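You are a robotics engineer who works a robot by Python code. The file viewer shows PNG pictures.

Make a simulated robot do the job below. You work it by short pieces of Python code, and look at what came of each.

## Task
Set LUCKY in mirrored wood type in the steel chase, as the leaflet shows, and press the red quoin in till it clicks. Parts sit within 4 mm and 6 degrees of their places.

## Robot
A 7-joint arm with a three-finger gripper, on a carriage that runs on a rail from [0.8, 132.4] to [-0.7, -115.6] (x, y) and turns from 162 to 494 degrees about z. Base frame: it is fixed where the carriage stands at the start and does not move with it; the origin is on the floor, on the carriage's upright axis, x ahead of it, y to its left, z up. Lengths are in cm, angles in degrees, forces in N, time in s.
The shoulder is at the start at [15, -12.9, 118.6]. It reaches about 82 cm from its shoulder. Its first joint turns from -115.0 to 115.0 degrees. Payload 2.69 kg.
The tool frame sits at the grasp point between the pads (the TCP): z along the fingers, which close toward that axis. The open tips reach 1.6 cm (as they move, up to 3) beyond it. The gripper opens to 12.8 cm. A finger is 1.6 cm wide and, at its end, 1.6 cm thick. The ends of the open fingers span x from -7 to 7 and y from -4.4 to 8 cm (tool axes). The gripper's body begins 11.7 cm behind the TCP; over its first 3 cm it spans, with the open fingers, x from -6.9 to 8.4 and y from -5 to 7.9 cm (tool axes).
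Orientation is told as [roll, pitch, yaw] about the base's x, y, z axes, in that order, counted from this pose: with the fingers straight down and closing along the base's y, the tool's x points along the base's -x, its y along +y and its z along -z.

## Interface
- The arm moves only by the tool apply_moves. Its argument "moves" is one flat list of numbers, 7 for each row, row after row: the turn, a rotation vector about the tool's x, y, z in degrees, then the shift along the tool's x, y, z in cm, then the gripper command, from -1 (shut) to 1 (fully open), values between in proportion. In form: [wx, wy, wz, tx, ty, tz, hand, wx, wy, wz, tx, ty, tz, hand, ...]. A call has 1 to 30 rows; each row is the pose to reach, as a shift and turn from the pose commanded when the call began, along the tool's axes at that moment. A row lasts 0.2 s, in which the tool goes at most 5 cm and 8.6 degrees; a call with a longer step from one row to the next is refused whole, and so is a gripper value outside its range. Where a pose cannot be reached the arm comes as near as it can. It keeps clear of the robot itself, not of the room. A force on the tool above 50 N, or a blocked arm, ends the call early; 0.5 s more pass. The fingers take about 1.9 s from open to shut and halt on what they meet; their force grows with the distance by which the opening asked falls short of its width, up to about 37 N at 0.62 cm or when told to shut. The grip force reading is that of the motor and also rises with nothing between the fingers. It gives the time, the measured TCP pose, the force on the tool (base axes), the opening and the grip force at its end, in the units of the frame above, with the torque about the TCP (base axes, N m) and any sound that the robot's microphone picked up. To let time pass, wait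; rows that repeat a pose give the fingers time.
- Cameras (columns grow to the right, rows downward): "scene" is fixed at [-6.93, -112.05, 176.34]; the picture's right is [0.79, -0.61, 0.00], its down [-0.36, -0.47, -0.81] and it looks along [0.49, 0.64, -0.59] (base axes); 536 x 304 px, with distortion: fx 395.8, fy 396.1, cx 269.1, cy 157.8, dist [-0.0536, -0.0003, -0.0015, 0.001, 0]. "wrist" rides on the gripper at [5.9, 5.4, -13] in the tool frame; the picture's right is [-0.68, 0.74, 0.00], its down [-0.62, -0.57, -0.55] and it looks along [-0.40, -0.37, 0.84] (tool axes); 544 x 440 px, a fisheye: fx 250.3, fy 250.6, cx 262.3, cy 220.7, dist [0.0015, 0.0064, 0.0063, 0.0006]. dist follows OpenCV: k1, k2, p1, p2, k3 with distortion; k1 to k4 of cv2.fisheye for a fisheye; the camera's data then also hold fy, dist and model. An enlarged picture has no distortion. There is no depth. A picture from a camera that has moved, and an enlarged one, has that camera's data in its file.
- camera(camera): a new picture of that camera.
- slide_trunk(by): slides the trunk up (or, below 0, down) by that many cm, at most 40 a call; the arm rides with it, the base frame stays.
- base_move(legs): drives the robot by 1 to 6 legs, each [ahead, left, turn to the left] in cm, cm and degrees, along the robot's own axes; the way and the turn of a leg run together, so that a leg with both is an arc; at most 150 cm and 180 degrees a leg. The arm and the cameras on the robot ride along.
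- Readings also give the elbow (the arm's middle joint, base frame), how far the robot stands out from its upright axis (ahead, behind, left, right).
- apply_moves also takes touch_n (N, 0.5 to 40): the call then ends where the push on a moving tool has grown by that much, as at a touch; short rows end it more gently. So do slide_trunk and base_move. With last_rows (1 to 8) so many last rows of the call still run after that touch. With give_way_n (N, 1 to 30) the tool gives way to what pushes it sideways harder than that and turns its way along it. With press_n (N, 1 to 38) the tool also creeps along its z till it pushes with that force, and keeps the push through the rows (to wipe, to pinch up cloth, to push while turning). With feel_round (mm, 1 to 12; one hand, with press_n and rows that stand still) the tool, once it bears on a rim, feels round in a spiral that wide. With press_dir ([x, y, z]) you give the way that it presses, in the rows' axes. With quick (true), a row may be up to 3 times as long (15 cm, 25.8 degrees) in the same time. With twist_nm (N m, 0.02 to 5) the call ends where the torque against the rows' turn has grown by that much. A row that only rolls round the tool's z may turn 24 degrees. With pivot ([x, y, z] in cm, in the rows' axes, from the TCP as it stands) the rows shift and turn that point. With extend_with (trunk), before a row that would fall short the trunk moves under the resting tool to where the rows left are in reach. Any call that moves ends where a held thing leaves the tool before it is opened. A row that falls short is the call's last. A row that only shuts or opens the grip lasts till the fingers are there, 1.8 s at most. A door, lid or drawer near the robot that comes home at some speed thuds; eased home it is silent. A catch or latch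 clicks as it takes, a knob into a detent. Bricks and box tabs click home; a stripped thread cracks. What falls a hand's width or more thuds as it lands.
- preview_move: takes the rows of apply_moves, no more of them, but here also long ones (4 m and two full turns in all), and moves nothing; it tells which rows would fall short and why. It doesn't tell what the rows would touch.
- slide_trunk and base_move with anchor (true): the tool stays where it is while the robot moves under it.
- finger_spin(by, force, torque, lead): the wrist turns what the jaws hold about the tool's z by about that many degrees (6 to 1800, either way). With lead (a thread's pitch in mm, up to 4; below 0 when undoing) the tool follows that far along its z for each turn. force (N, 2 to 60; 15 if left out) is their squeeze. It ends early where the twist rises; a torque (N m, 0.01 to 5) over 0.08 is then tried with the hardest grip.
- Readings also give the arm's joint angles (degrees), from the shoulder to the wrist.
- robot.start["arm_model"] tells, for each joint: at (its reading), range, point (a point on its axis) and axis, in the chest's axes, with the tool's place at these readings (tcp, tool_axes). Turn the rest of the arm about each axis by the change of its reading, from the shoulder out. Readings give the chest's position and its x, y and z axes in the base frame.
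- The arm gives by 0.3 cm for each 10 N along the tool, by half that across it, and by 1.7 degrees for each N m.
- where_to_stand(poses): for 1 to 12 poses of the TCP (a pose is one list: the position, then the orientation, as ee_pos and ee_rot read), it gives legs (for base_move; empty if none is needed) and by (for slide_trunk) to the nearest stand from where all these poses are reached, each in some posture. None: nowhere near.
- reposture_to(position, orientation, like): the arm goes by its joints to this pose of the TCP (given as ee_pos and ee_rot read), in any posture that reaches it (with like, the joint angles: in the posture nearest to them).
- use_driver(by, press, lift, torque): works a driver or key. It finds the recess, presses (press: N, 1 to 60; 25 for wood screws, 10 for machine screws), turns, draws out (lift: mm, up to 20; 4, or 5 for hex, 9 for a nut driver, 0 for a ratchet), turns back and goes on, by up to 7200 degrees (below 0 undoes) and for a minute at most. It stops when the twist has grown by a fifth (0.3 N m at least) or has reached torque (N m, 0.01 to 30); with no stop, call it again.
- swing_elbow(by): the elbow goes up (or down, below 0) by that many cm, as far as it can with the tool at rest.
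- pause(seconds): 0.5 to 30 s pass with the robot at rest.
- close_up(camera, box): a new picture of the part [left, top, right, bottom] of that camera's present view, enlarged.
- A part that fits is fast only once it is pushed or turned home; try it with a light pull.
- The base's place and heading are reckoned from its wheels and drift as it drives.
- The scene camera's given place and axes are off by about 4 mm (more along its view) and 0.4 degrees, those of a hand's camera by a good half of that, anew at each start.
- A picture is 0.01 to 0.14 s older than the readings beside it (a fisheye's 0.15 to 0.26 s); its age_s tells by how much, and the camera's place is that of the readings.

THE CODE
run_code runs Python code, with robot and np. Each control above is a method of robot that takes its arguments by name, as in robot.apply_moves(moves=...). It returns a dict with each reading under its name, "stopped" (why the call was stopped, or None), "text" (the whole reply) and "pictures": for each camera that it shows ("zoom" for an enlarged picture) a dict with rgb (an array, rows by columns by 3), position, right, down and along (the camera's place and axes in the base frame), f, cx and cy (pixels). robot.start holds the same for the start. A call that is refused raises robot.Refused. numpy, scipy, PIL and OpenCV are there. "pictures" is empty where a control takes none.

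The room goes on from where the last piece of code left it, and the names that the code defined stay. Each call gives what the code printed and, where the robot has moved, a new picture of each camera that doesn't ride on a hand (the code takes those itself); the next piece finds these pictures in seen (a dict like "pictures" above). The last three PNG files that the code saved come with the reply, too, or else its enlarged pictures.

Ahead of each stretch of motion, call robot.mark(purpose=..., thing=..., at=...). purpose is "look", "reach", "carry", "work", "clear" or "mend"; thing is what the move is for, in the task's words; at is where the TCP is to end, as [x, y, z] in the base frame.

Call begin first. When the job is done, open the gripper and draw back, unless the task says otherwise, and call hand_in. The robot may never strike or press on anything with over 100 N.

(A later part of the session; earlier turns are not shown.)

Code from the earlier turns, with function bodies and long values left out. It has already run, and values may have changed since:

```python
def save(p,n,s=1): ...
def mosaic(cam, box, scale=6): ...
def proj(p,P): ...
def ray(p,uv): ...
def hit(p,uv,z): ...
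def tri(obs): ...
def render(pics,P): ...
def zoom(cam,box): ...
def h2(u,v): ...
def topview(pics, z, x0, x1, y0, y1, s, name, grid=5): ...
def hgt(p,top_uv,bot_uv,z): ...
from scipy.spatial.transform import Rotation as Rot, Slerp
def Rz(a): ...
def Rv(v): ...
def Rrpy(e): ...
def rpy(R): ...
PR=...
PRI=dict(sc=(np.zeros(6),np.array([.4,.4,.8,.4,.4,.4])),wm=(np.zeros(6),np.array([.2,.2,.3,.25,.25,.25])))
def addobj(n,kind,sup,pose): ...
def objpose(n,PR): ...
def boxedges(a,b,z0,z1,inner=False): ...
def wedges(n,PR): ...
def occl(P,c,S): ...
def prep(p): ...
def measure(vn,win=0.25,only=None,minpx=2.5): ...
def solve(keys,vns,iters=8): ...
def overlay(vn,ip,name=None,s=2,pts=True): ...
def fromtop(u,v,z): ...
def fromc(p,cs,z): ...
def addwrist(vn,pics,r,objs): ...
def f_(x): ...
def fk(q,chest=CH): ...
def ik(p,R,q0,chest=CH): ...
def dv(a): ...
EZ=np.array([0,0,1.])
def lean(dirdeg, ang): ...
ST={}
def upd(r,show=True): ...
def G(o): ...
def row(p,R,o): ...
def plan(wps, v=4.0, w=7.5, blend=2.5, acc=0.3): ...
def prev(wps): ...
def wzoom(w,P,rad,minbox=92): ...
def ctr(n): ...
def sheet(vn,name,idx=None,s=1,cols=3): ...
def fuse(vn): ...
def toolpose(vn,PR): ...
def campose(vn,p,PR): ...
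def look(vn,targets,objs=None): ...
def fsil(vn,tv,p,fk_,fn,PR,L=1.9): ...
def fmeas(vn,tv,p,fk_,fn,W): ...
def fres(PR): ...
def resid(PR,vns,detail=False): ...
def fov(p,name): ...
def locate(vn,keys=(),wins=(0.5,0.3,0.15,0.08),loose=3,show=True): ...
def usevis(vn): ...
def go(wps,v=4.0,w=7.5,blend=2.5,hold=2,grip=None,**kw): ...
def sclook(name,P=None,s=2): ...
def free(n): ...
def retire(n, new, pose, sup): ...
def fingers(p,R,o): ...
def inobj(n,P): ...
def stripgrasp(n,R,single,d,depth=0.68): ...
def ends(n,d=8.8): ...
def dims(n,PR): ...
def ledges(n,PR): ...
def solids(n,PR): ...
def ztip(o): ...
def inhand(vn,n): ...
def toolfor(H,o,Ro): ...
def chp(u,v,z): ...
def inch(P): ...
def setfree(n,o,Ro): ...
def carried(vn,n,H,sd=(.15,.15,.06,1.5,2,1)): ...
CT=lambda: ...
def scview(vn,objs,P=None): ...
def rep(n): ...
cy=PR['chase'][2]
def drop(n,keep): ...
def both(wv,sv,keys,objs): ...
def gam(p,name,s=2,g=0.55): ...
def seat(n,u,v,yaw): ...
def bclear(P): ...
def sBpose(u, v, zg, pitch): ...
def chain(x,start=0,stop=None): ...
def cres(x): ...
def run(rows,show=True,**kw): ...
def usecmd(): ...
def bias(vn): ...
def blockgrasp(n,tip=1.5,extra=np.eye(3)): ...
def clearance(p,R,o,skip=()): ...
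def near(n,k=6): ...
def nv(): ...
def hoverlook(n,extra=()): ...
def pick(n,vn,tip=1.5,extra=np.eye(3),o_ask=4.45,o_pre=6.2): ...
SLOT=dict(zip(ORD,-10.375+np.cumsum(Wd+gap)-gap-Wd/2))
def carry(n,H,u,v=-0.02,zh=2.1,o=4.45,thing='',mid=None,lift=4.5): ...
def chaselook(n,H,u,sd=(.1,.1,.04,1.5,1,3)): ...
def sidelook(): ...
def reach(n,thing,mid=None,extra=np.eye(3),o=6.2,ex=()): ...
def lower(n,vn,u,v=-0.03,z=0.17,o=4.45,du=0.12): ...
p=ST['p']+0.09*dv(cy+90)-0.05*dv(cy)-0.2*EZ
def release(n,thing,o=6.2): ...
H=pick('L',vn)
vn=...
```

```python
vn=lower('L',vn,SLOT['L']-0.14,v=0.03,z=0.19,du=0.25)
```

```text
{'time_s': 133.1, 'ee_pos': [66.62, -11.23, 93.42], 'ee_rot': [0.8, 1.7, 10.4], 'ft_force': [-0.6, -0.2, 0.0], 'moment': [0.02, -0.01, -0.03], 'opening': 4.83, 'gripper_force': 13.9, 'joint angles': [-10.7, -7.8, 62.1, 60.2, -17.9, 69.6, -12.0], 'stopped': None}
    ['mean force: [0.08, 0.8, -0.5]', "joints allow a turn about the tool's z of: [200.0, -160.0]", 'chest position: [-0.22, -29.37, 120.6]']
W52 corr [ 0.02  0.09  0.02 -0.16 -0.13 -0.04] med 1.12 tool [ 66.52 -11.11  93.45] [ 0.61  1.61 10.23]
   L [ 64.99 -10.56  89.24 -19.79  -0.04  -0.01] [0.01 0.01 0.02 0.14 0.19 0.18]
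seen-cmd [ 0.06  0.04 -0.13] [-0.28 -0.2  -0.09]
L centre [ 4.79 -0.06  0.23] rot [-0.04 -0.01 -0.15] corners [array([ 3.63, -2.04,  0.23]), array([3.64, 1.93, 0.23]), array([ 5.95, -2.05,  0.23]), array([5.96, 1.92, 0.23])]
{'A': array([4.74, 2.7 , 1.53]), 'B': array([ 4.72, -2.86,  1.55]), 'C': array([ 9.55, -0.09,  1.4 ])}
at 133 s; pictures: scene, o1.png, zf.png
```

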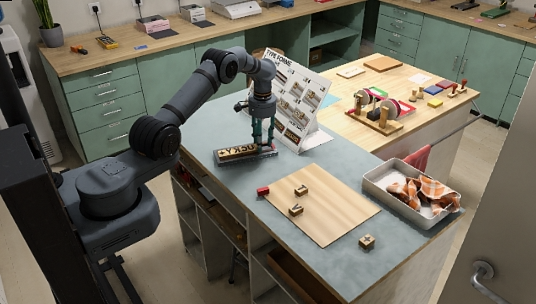

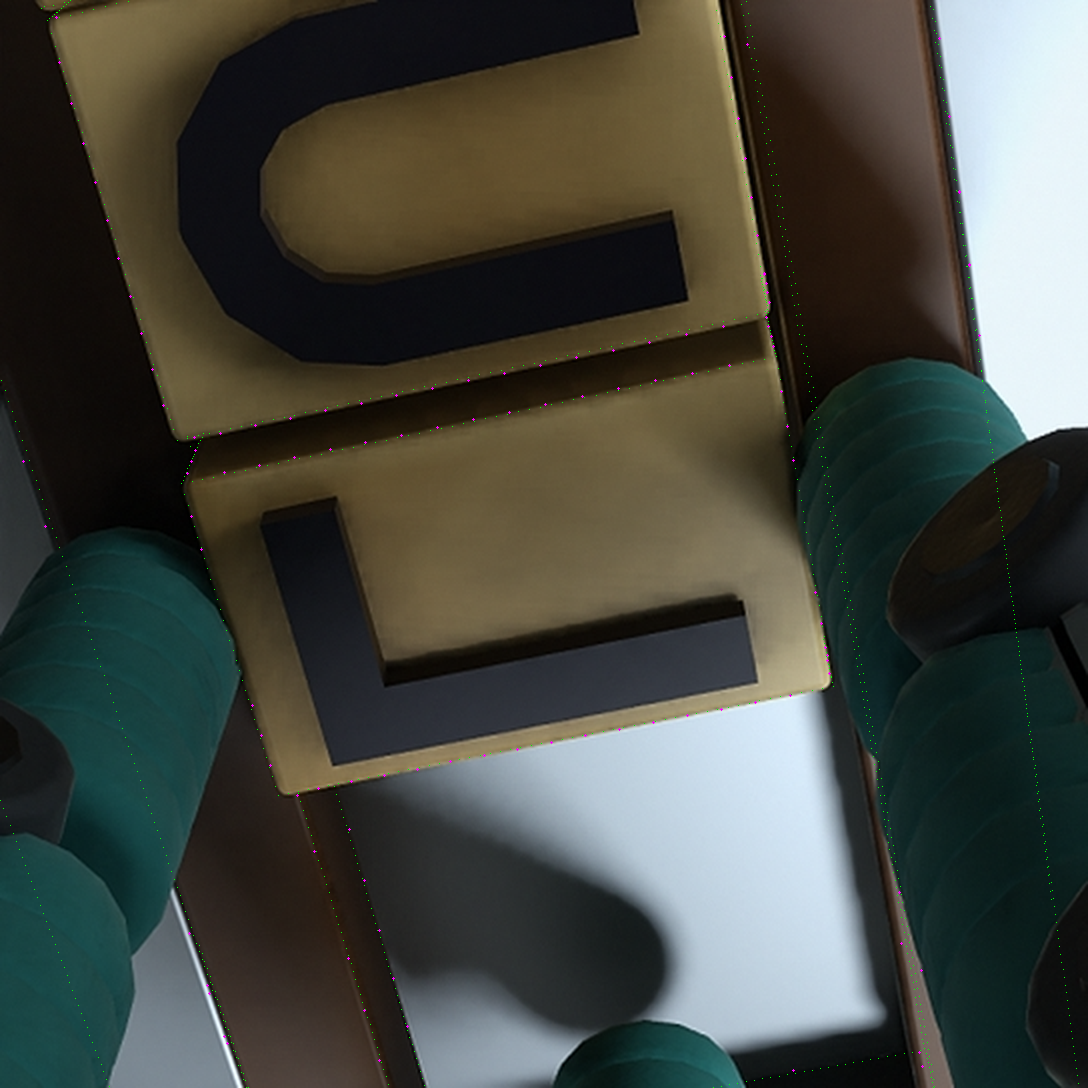

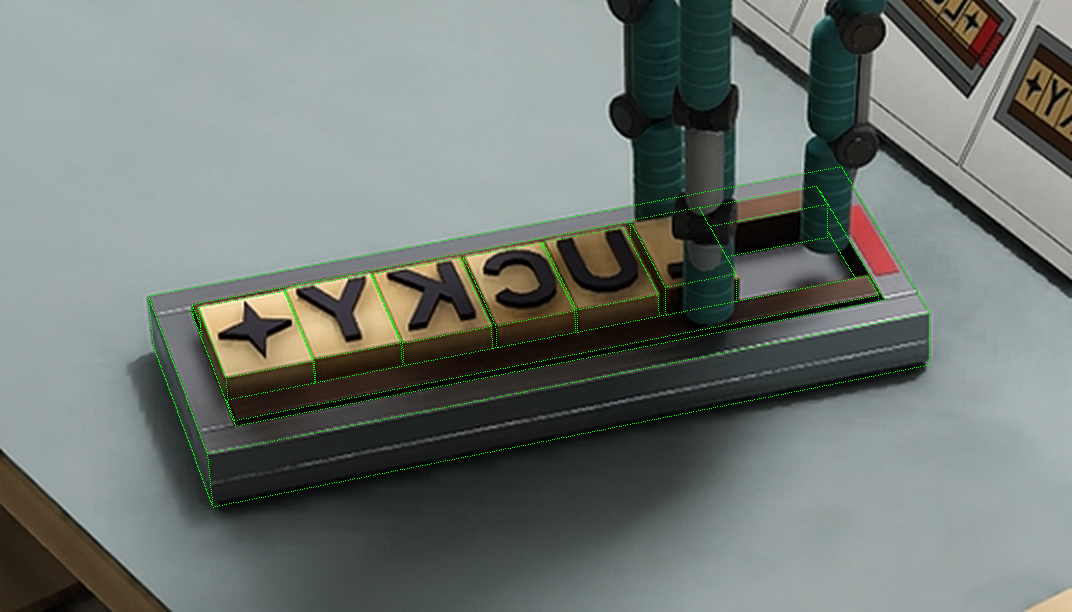

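```python
EX=lean(PR['s2'][2],4)
if release('L','type L',o=5.9): vn=reach('s2','second star type',extra=EX,ex=[(np.array([52,-60,88.7]),3.5),(np.array([76,-60,88.7]),3.5),(np.array([62,-61,88.7]),3.5)])
```

```text
{'time_s': 134.1, 'ee_pos': [66.55, -11.13, 93.52], 'ee_rot': [0.8, 1.7, 10.4], 'ft_force': [0.3, 0.0, 0.4], 'moment': [0.02, 0.05, 0.02], 'opening': 5.91, 'gripper_force': 0.2, 'joint angles': [-10.6, -7.9, 62.0, 60.6, -17.8, 69.3, -11.9], 'stopped': None}
    ['mean force: [0.02, 0.61, 0.04]', "joints allow a turn about the tool's z of: [200.0, -160.0]", 'chest position: [-0.23, -29.39, 120.6]']
L seated [ 4.79 -0.07  0.  ] 0.08 slot 4.79
fit 0.006247734545601669
s2 [ 62.36 -68.66  92.63] [ -2.    -3.46 -60.22] {'A': [(0.59, 's2'), (21.82, 'V')], 'B': [(0.59, 's2'), (19.98, 'V')], 'C': [(3.32, 's2'), (26.32, 'V')]}
{'time_s': 138.5, 'ee_pos': [62.43, -68.66, 94.73], 'ee_rot': [-1.8, -3.2, -60.1], 'ft_force': [-0.7, -0.2, 0.4], 'moment': [-0.05, 0.02, 0.0], 'opening': 6.2, 'gripper_force': 0.0, 'joint angles': [29.8, 4.2, 75.0, 28.3, -29.3, 88.9, 0.4], 'stopped': None}
    ['mean force: [0.33, -0.2, 0.07]', "joints allow a turn about the tool's z of: [180.0, -170.0]", 'chest position: [-0.22, -29.37, 120.6]']
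W54 corr [-0.04  0.08  0.    0.33 -0.01 -0.04] med 0.19 tool [ 62.27 -68.53  94.77] [ -1.68  -2.96 -60.18]
   s2 [ 62.36 -67.22 -90.83] [0.03 0.01 0.19]
seen-cmd [-0.08 -0.04 -0.26] [ 0.59 -0.03  0.06]
moved by [ 0.    0.03 -0.55]
at 138 s; pictures: scene, o2.png, o1.png, zf.png
```

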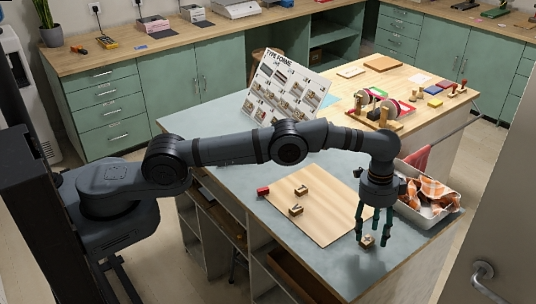

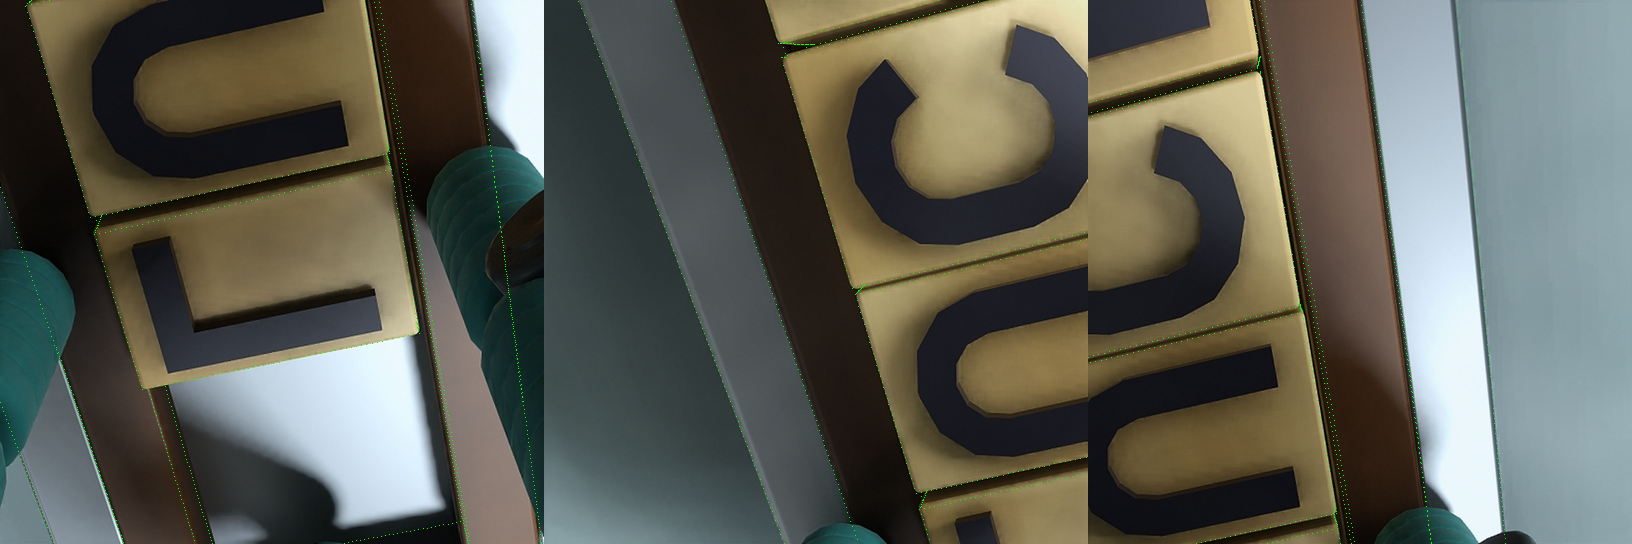

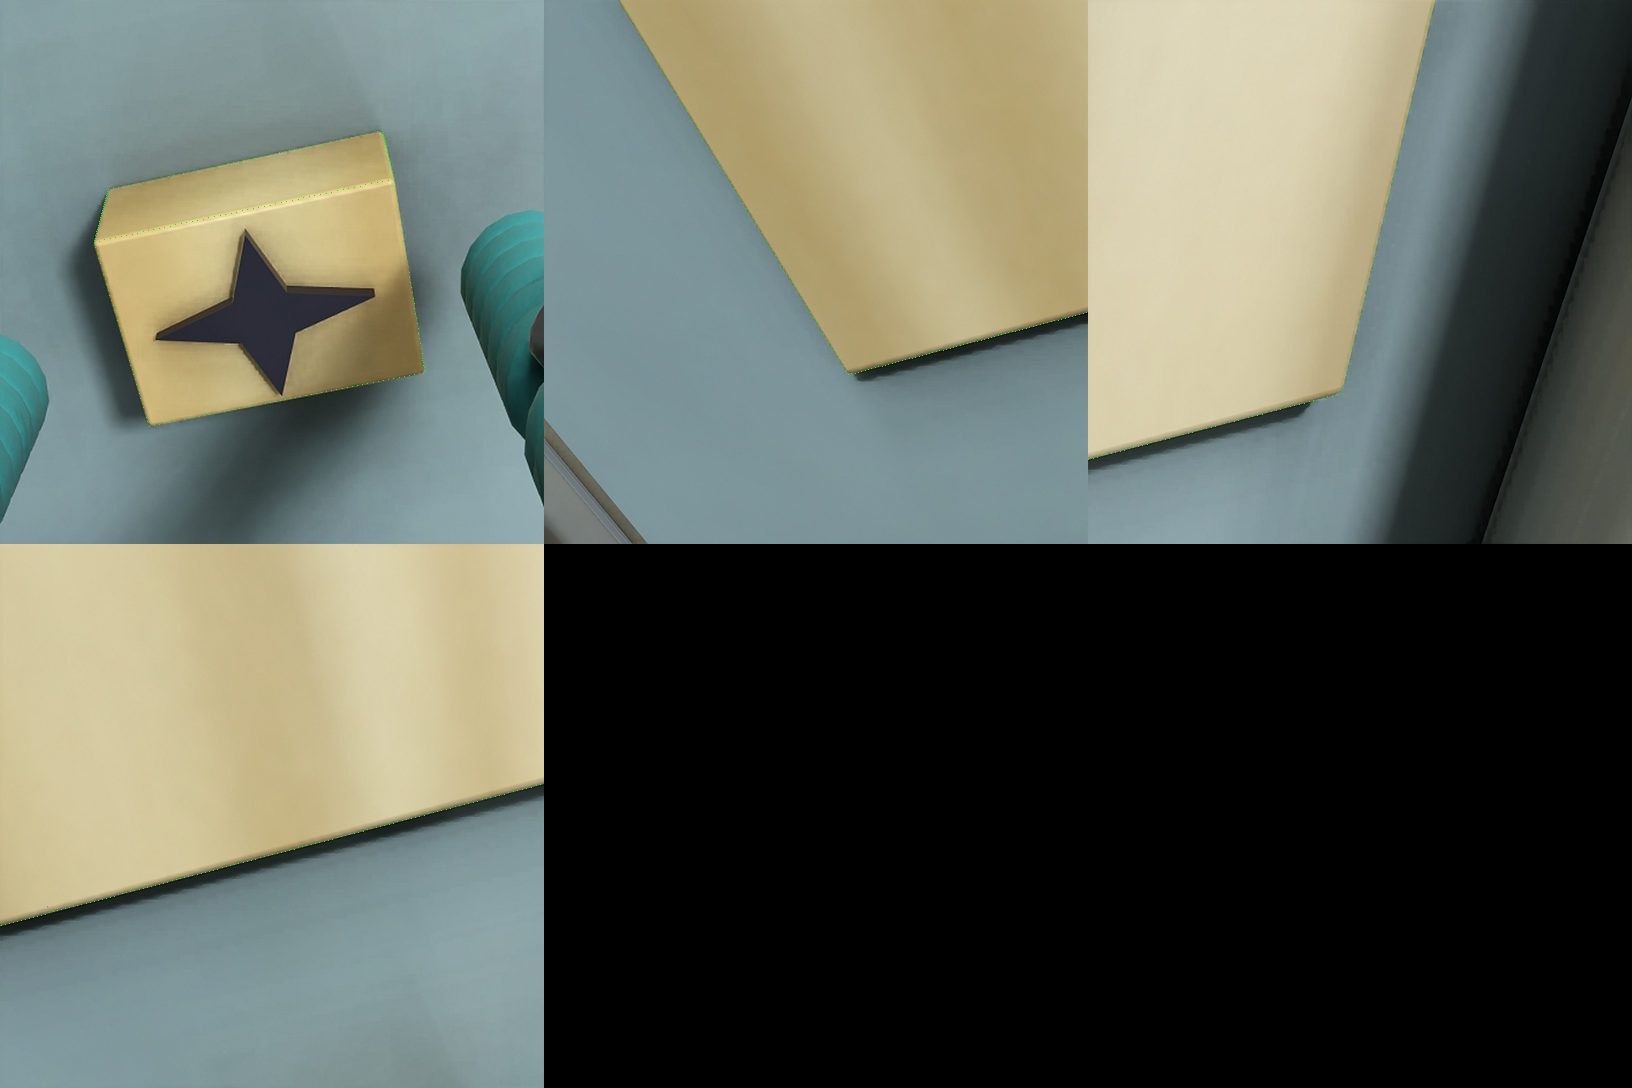

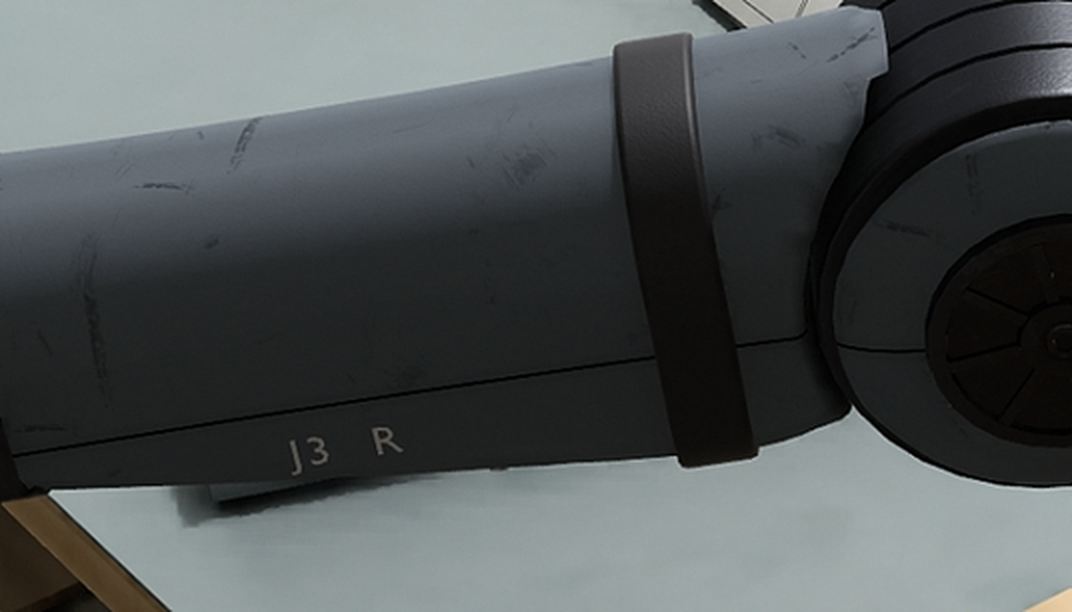

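```python
near0=near
def near(n,k=6): return near0(n,k)+([(np.array([52,-60,88.7]),3.5),(np.array([76,-60,88.7]),3.5)] if n=='s2' else [])
H=pick('s2',vn,tip=1.58,extra=lean(PR['s2'][2],4))
if ST['r']['gripper_force']>6 and ST['r']['opening']>4.6: vn=carry('s2',H,SLOT['s2']+0.4,v=-0.05,zh=2.0,thing='second star type',lift=4.8)
```

```text
{'time_s': 140.4, 'ee_pos': [62.51, -68.71, 92.46], 'ee_rot': [-2.1, -3.9, -60.6], 'ft_force': [0.6, 0.1, 0.1], 'moment': [0.02, -0.01, -0.01], 'opening': 4.84, 'gripper_force': 14.1, 'joint angles': [28.8, 5.3, 76.9, 29.7, -28.1, 84.2, 3.0], 'stopped': None}
    ['mean force: [-0.12, -0.27, 0.01]', "joints allow a turn about the tool's z of: [170.0, -170.0]", 'chest position: [-0.23, -29.38, 120.6]']
CMD differs from reading [-0.12  0.09  0.43]
W55 corr [ 0.07  0.04  0.04  0.16 -0.04  0.  ] med 0.28 tool [ 62.41 -68.64  92.55] [ -2.02  -3.73 -60.63]
   s2 [ 62.45 -67.28  88.1  -90.57   0.16  -0.84] [0.04 0.02 0.02 0.21 0.44 0.31]
seen-cmd [ 0.01 -0.01 -0.34] [ 0.35 -0.14  0.2 ]
shift [ 0.09 -0.05  0.02] {'A': array([-0.  ,  2.77,  1.38]), 'B': array([-0.01, -2.8 ,  1.39]), 'C': array([ 4.82, -0.02,  1.67])}
hover [ 69.19 -12.06  95.44] [-1.74 -2.93 10.28]
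{'time_s': 144.9, 'ee_pos': [69.25, -11.92, 95.51], 'ee_rot': [-1.7, -3.2, 10.1], 'ft_force': [-0.5, -0.1, -0.5], 'moment': [-0.04, 0.01, 0.02], 'opening': 4.84, 'gripper_force': 14.0, 'joint angles': [-11.2, -7.1, 60.4, 58.9, -21.1, 67.8, -9.6], 'stopped': None}
    ['mean force: [0.02, 0.04, -0.58]', "joints allow a turn about the tool's z of: [200.0, -160.0]", 'chest position: [-0.22, -29.38, 120.6]']
W56 corr [ 0.03  0.11  0.11  0.05 -0.23  0.15] med 0.62 tool [ 69.21 -11.88  95.56] [-1.73 -3.42 10.31]
   s2 [ 67.9  -11.39  91.13 -19.64   0.12  -0.08] [0.01 0.01 0.01 0.13 0.23 0.14]
seen-cmd [0.03 0.18 0.12] [ 0.1  -0.48  0.03]
s2 centre [7.81 0.14 2.12] rot [ 0.12 -0.08  0.  ] corners [array([ 6.44, -1.85,  2.12]), array([6.44, 2.12, 2.13]), array([ 9.19, -1.85,  2.12]), array([9.19, 2.12, 2.13])]
{'A': array([7.81, 2.91, 3.51]), 'B': array([ 7.8 , -2.66,  3.49]), 'C': array([12.63,  0.12,  3.82])}
at 145 s; pictures: scene, o1.png, zf.png
```

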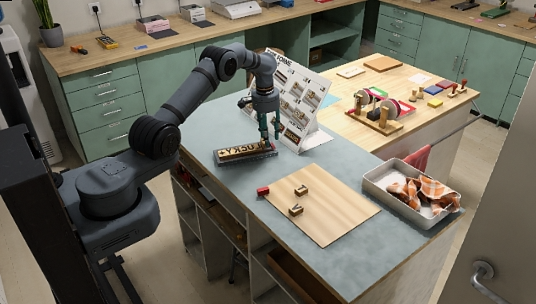

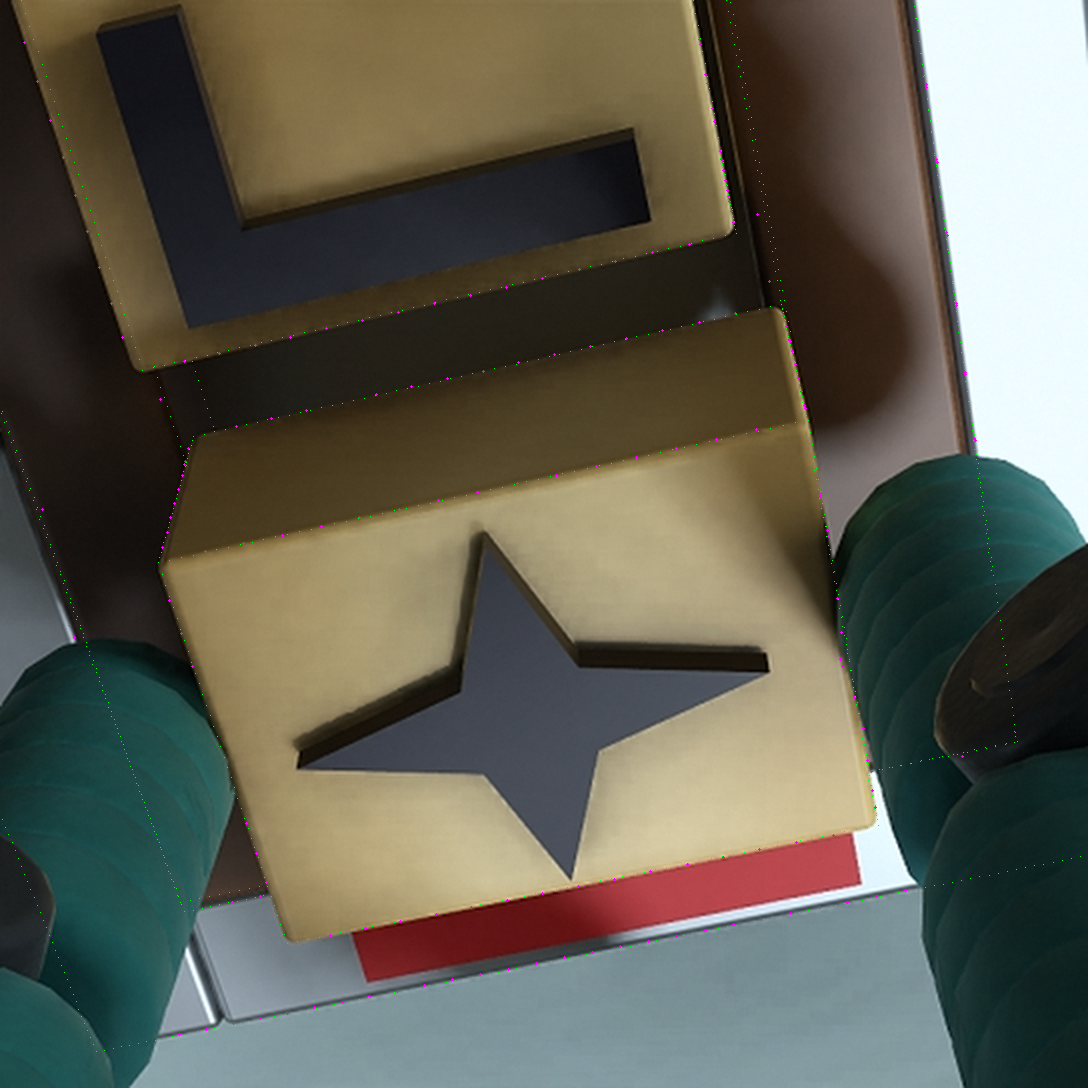

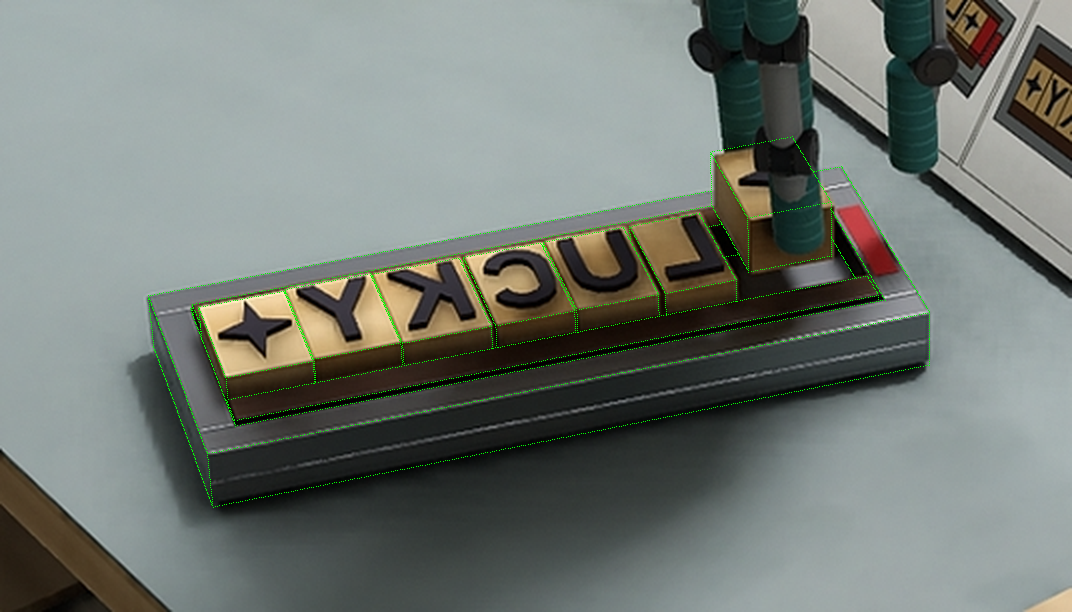

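```python
vn=lower('s2',vn,7.19,v=0.04,z=0.25,du=0.45)
```

```text
{'time_s': 147.1, 'ee_pos': [68.61, -11.96, 93.5], 'ee_rot': [-1.7, -3.2, 10.1], 'ft_force': [-0.9, 0.4, 0.2], 'moment': [-0.01, -0.01, 0.0], 'opening': 4.84, 'gripper_force': 14.8, 'joint angles': [-11.0, -7.7, 61.0, 62.7, -19.5, 62.6, -7.3], 'stopped': None}
    ['mean force: [-0.08, -0.35, 0.2]', "joints allow a turn about the tool's z of: [190.0, -160.0]", 'chest position: [-0.23, -29.38, 120.6]']
W57 corr [-0.04  0.07  0.1  -0.   -0.23  0.12] med 0.73 tool [ 68.58 -11.87  93.64] [-1.73 -3.37 10.25]
   s2 [ 67.22 -11.36  89.22 -19.72   0.2   -0.12] [0.01 0.01 0.02 0.11 0.17 0.18]
seen-cmd [0.02 0.08 0.08] [ 0.09 -0.43 -0.03]
s2 centre [ 7.16 -0.06  0.21] rot [ 0.2  -0.12 -0.08] corners [array([ 5.78, -2.05,  0.2 ]), array([5.78, 1.92, 0.22]), array([ 8.53, -2.05,  0.21]), array([8.53, 1.92, 0.22])]
{'A': array([7.21, 2.71, 1.59]), 'B': array([ 7.19, -2.87,  1.57]), 'C': array([12.02, -0.09,  1.9 ])}
at 147 s; pictures: scene, o1.png, zf.png
```

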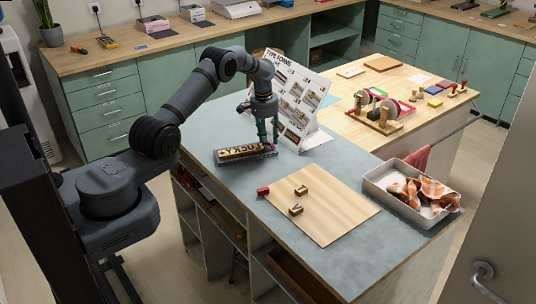

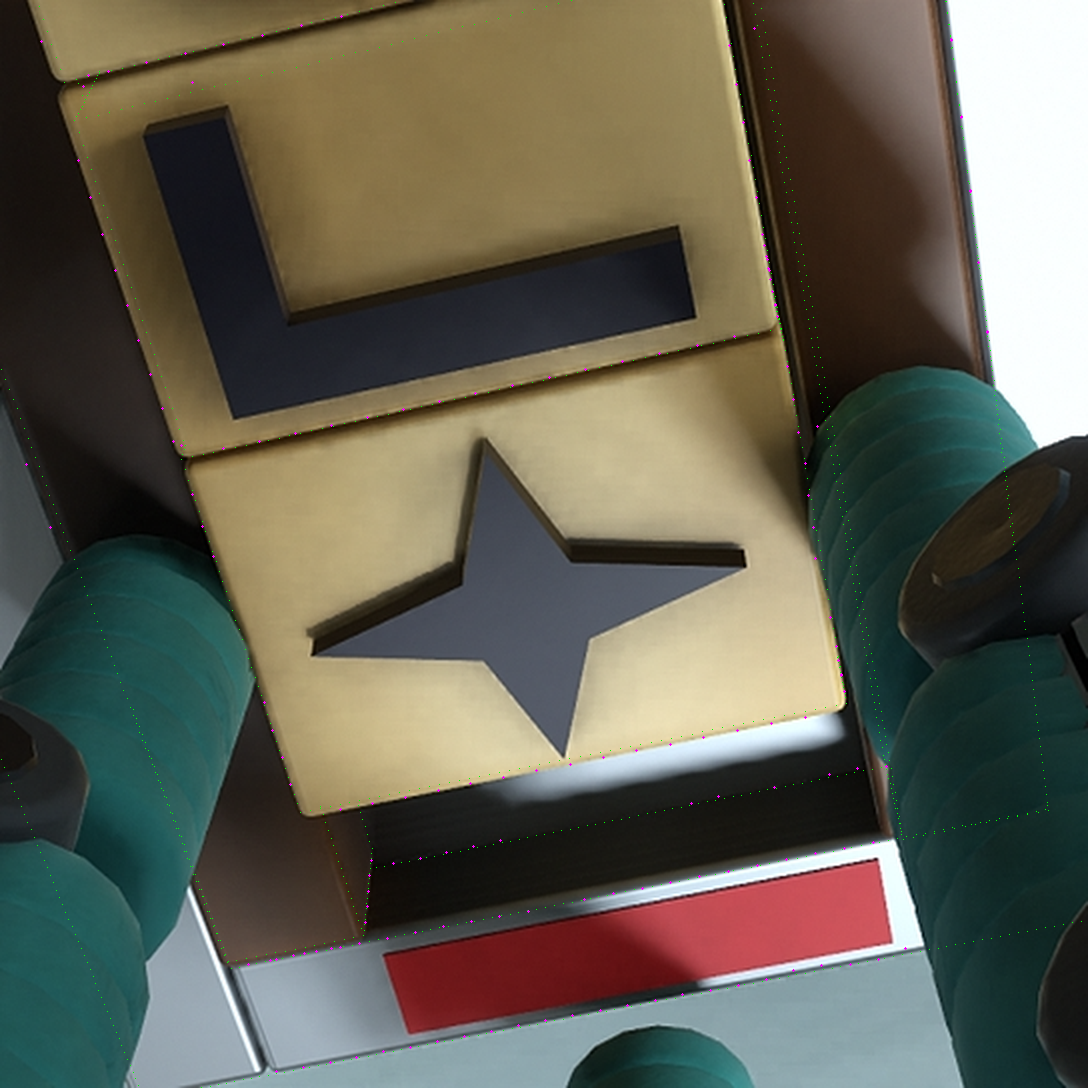

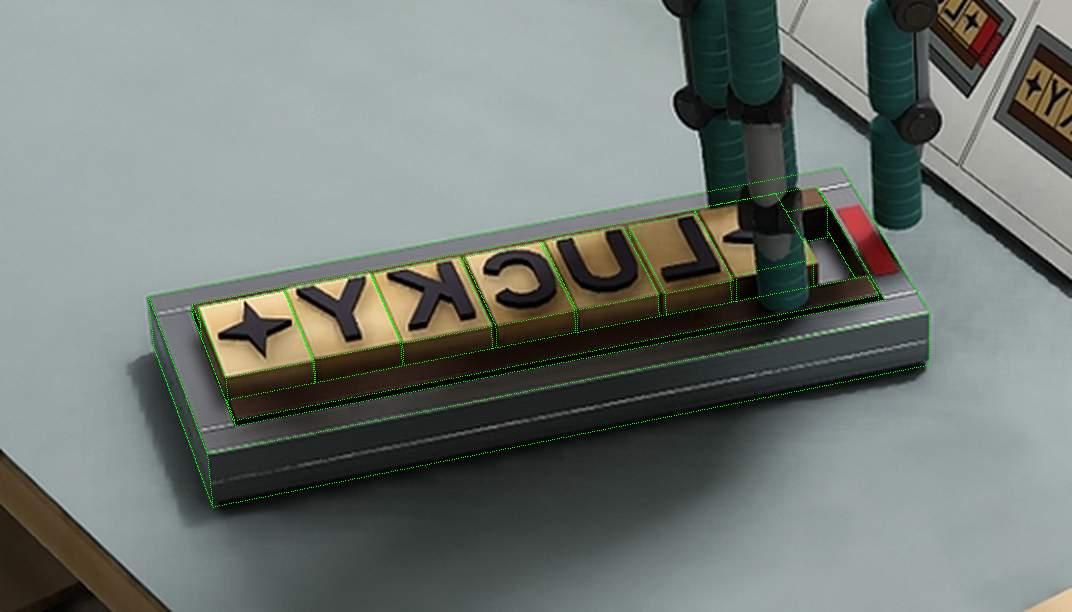

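```python
usecmd(); p=ST['p']+0.03*dv(cy+90)+0.15*dv(cy)-0.08*EZ; run([row(p,ST['R'],4.45)])
seat('L',4.6,-0.07,cy); PR['s2'][:3]+=0.12*dv(cy)
EX=lean(PR['Q'][2],5)
if release('s2','second star type',o=5.9): vn=reach('Q','red quoin',extra=EX,ex=[(np.array([62,-29,88.7]),3.5),(chp(-6,-2,1),4)])
```

```text
{'time_s': 147.5, 'ee_pos': [68.61, -11.96, 93.49], 'ee_rot': [-1.7, -3.2, 10.1], 'ft_force': [-0.3, 1.1, 2.4], 'moment': [-0.01, 0.04, 0.01], 'opening': 4.84, 'gripper_force': 14.1, 'joint angles': [-11.0, -7.6, 61.1, 62.5, -19.5, 62.7, -7.4], 'stopped': None}
    ["joints allow a turn about the tool's z of: [190.0, -160.0]", 'chest position: [-0.27, -29.39, 120.6]']
{'time_s': 148.5, 'ee_pos': [68.74, -11.98, 93.44], 'ee_rot': [-1.6, -3.1, 10.2], 'ft_force': [0.3, -0.5, -0.2], 'moment': [0.0, -0.02, 0.01], 'opening': 5.91, 'gripper_force': 0.0, 'joint angles': [-10.9, -7.6, 61.3, 62.2, -19.5, 62.8, -7.6], 'stopped': None}
    ['mean force: [-0.22, 0.25, 0.88]', "joints allow a turn about the tool's z of: [190.0, -160.0]", 'chest position: [-0.22, -29.38, 120.6]']
s2 seated [ 7.21 -0.06  0.  ] -0.01 slot 7.43
fit 0.0042583748010731155
Q [ 51.45 -32.7   93.25] [ -2.5   -4.33 -76.96] {'A': [(0.6, 'Q'), (6.59, 'T')], 'B': [(0.6, 'Q'), (12.83, 'T')], 'C': [(3.95, 'Q'), (6.42, 'V')]}
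{'time_s': 152.0, 'ee_pos': [51.59, -32.54, 95.46], 'ee_rot': [-2.1, -4.4, -76.9], 'ft_force': [-0.4, -0.3, -0.3], 'moment': [0.01, 0.01, 0.01], 'opening': 6.22, 'gripper_force': 0.0, 'joint angles': [-7.9, 13.0, 31.7, 124.0, -18.5, 29.3, 74.0], 'stopped': None}
    ['mean force: [-0.08, -0.28, -0.49]', "joints allow a turn about the tool's z of: [110.0, -260.0]", 'chest position: [-0.23, -29.39, 120.6]']
W59 corr [ 0.06  0.02 -0.08 -0.1   0.01 -0.02] med 0.41 tool [ 51.55 -32.58  95.4 ] [ -2.12  -4.5  -76.95]
   Q [  51.86  -31.44 -106.78] [0.01 0.01 0.25]
seen-cmd [ 0.03 -0.08 -0.24] [-0.08 -0.42  0.04]
moved by [ 0.01 -0.04  0.28]
at 152 s; pictures: scene, o2.png, o1.png, zf.png
```

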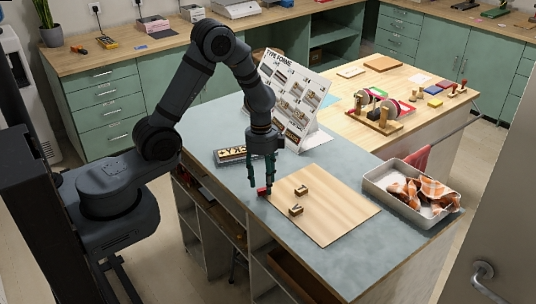

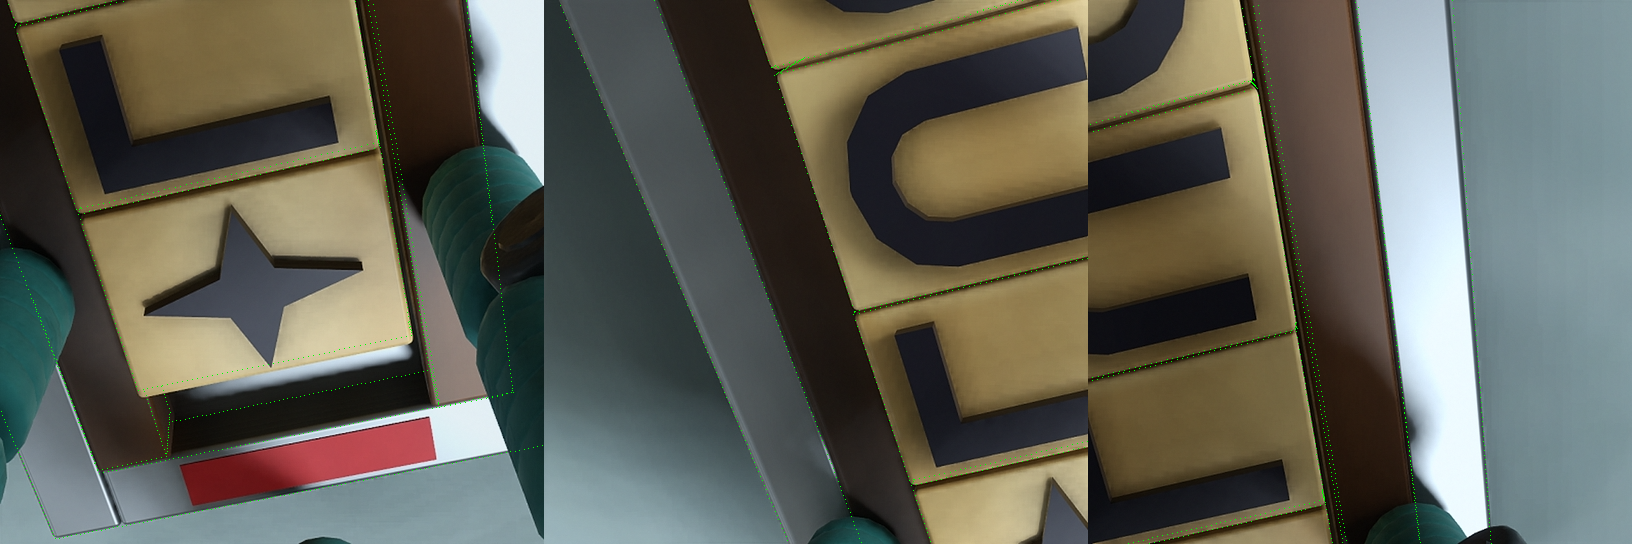

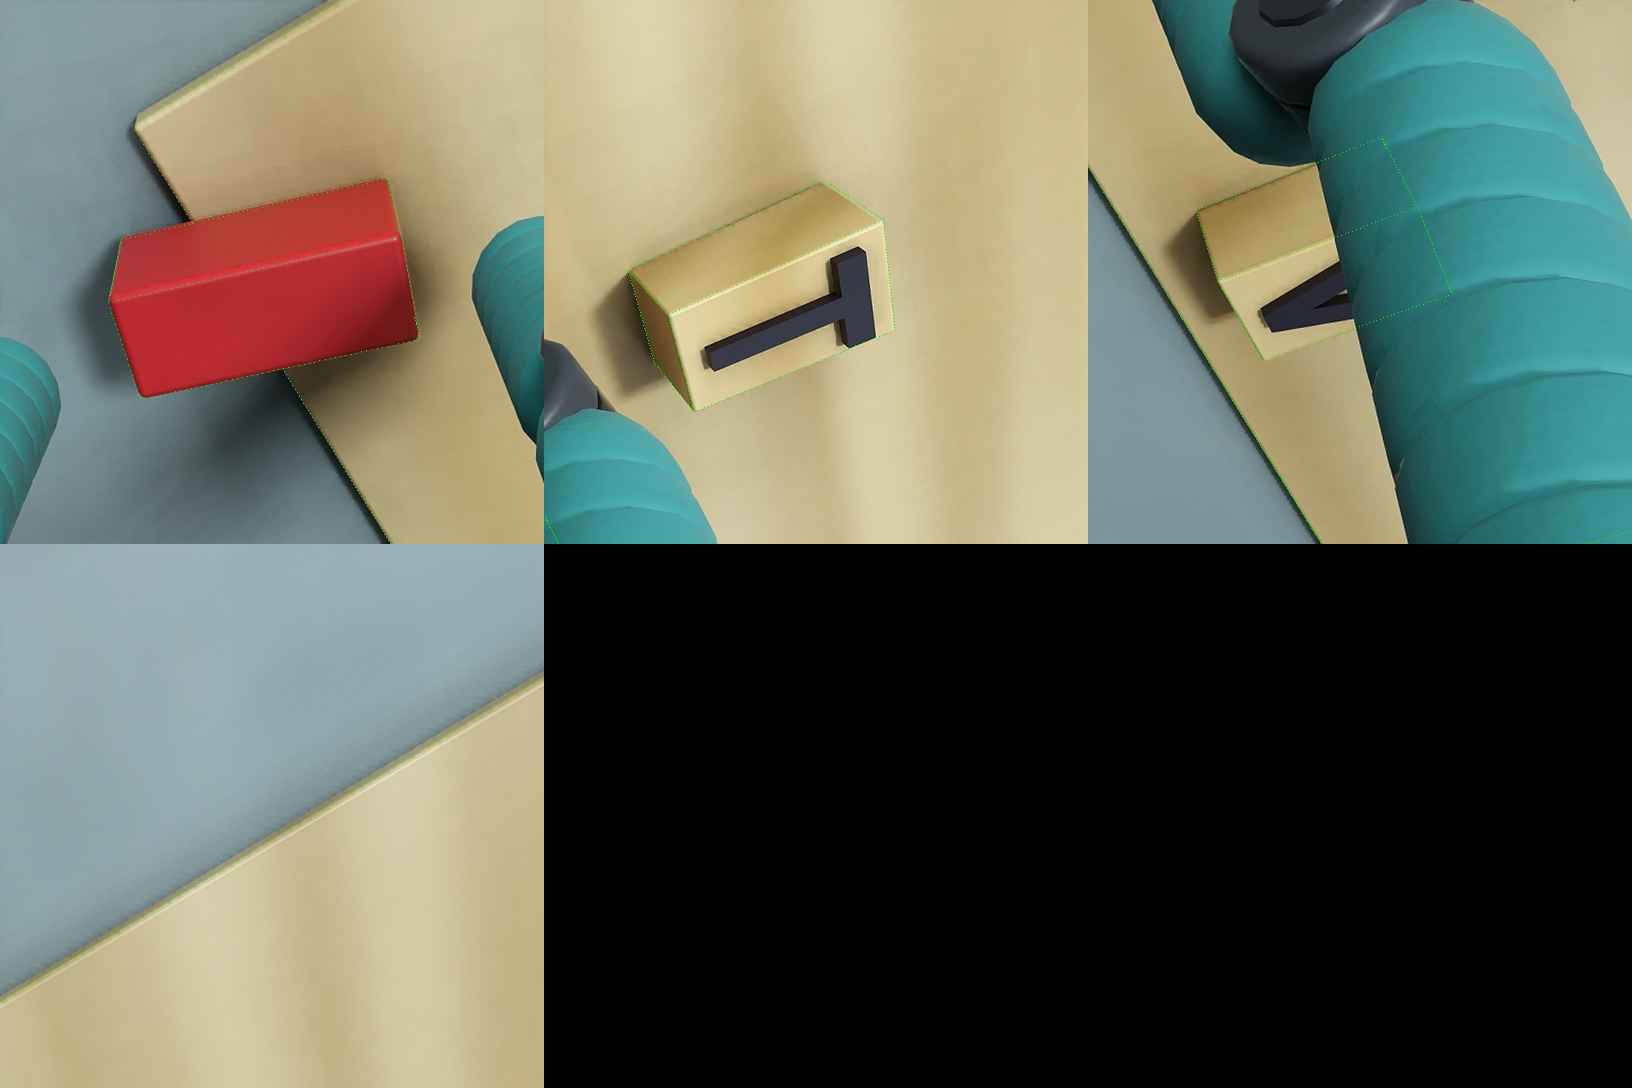

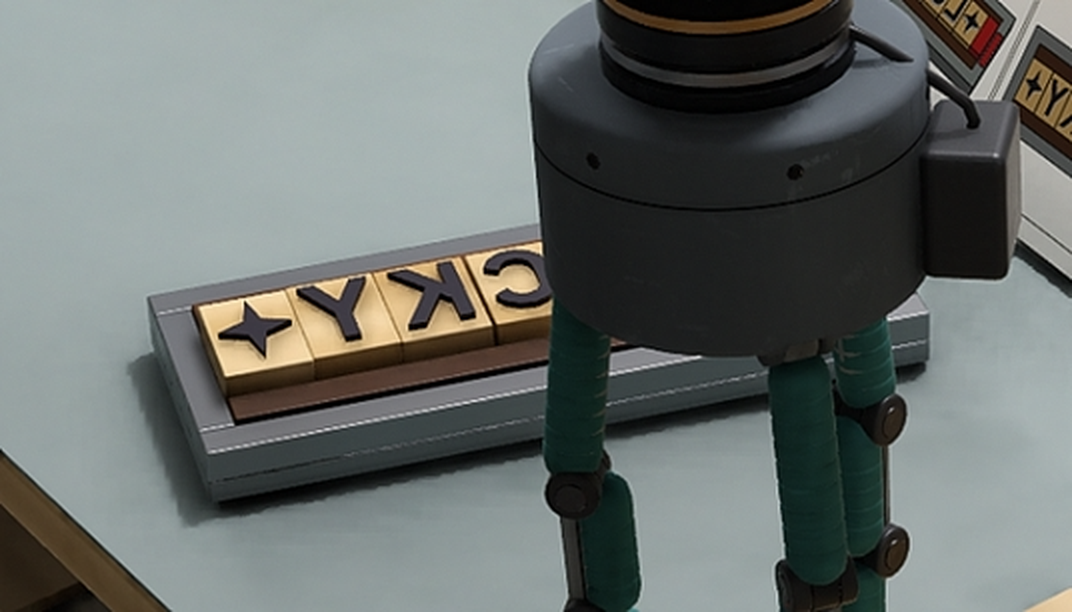

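```python
seat('s2',7.27,-0.06,cy); seat('L',4.65,-0.07,cy)
H=pick('Q',vn,tip=1.66,extra=lean(PR['Q'][2],5))
if ST['r']['gripper_force']>6 and ST['r']['opening']>4.6: vn=carry('Q',H,9.58,v=-0.08,zh=2.65,thing='red quoin',lift=4.6)
```

```text
{'time_s': 154.2, 'ee_pos': [51.44, -32.85, 93.42], 'ee_rot': [-2.9, -4.1, -76.8], 'ft_force': [0.4, -0.7, -0.5], 'moment': [-0.01, 0.04, -0.03], 'opening': 4.86, 'gripper_force': 13.9, 'joint angles': [-8.2, 13.7, 35.9, 123.6, -19.5, 25.9, 76.5], 'stopped': None}
    ['mean force: [0.17, 0.09, -0.14]', "joints allow a turn about the tool's z of: [110.0, -260.0]", 'chest position: [-0.23, -29.38, 120.6]']
W60 corr [ 0.05  0.04 -0.02 -0.07 -0.01 -0.01] med 0.43 tool [ 51.42 -32.78  93.35] [ -2.88  -4.22 -76.82]
   Q [  51.8   -31.49   88.67 -107.44   -0.28    1.44] [0.02 0.02 0.02 0.33 0.51 0.32]
seen-cmd [-0.01 -0.1  -0.22] [-0.05 -0.03 -0.13]
shift [-0.06 -0.04  0.  ] {'A': array([-0.06,  2.79,  1.59]), 'B': array([-0.01, -2.81,  1.6 ]), 'C': array([4.78, 0.03, 2.15])}
hover [ 70.66 -12.6   96.37] [-3.37 -5.6  11.01]
{'time_s': 157.9, 'ee_pos': [70.54, -12.72, 96.14], 'ee_rot': [-3.3, -6.0, 11.0], 'ft_force': [-0.2, 0.0, -0.4], 'moment': [-0.02, -0.02, 0.01], 'opening': 4.86, 'gripper_force': 14.2, 'joint angles': [-10.8, -7.6, 59.2, 60.0, -22.5, 64.9, -8.0], 'stopped': None}
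    ['mean force: [-0.27, -0.08, -0.32]', "joints allow a turn about the tool's z of: [200.0, -160.0]", 'chest position: [-0.24, -29.38, 120.6]']
W61 corr [ 0.15  0.13 -0.1  -0.32  0.11  0.03] med 0.51 tool [ 70.62 -12.52  96.1 ] [-3.64 -5.81 11.02]
   Q [ 69.47 -12.1   91.42 -19.41   0.46  -0.22] [0.01 0.01 0.02 0.16 0.23 0.17]
seen-cmd [-0.04  0.08 -0.27] [-0.22 -0.26 -0.01]
Q centre [ 9.53 -0.01  2.41] rot [ 0.46 -0.22  0.24] corners [array([ 8.8 , -1.99,  2.39]), array([8.78, 1.97, 2.42]), array([10.27, -1.98,  2.39]), array([10.26,  1.98,  2.43])]
{'A': array([9.48, 2.76, 3.96]), 'B': array([ 9.52, -2.83,  3.98]), 'C': array([14.31,  0.  ,  4.54])}
at 158 s; pictures: scene, o1.png, zf.png
```

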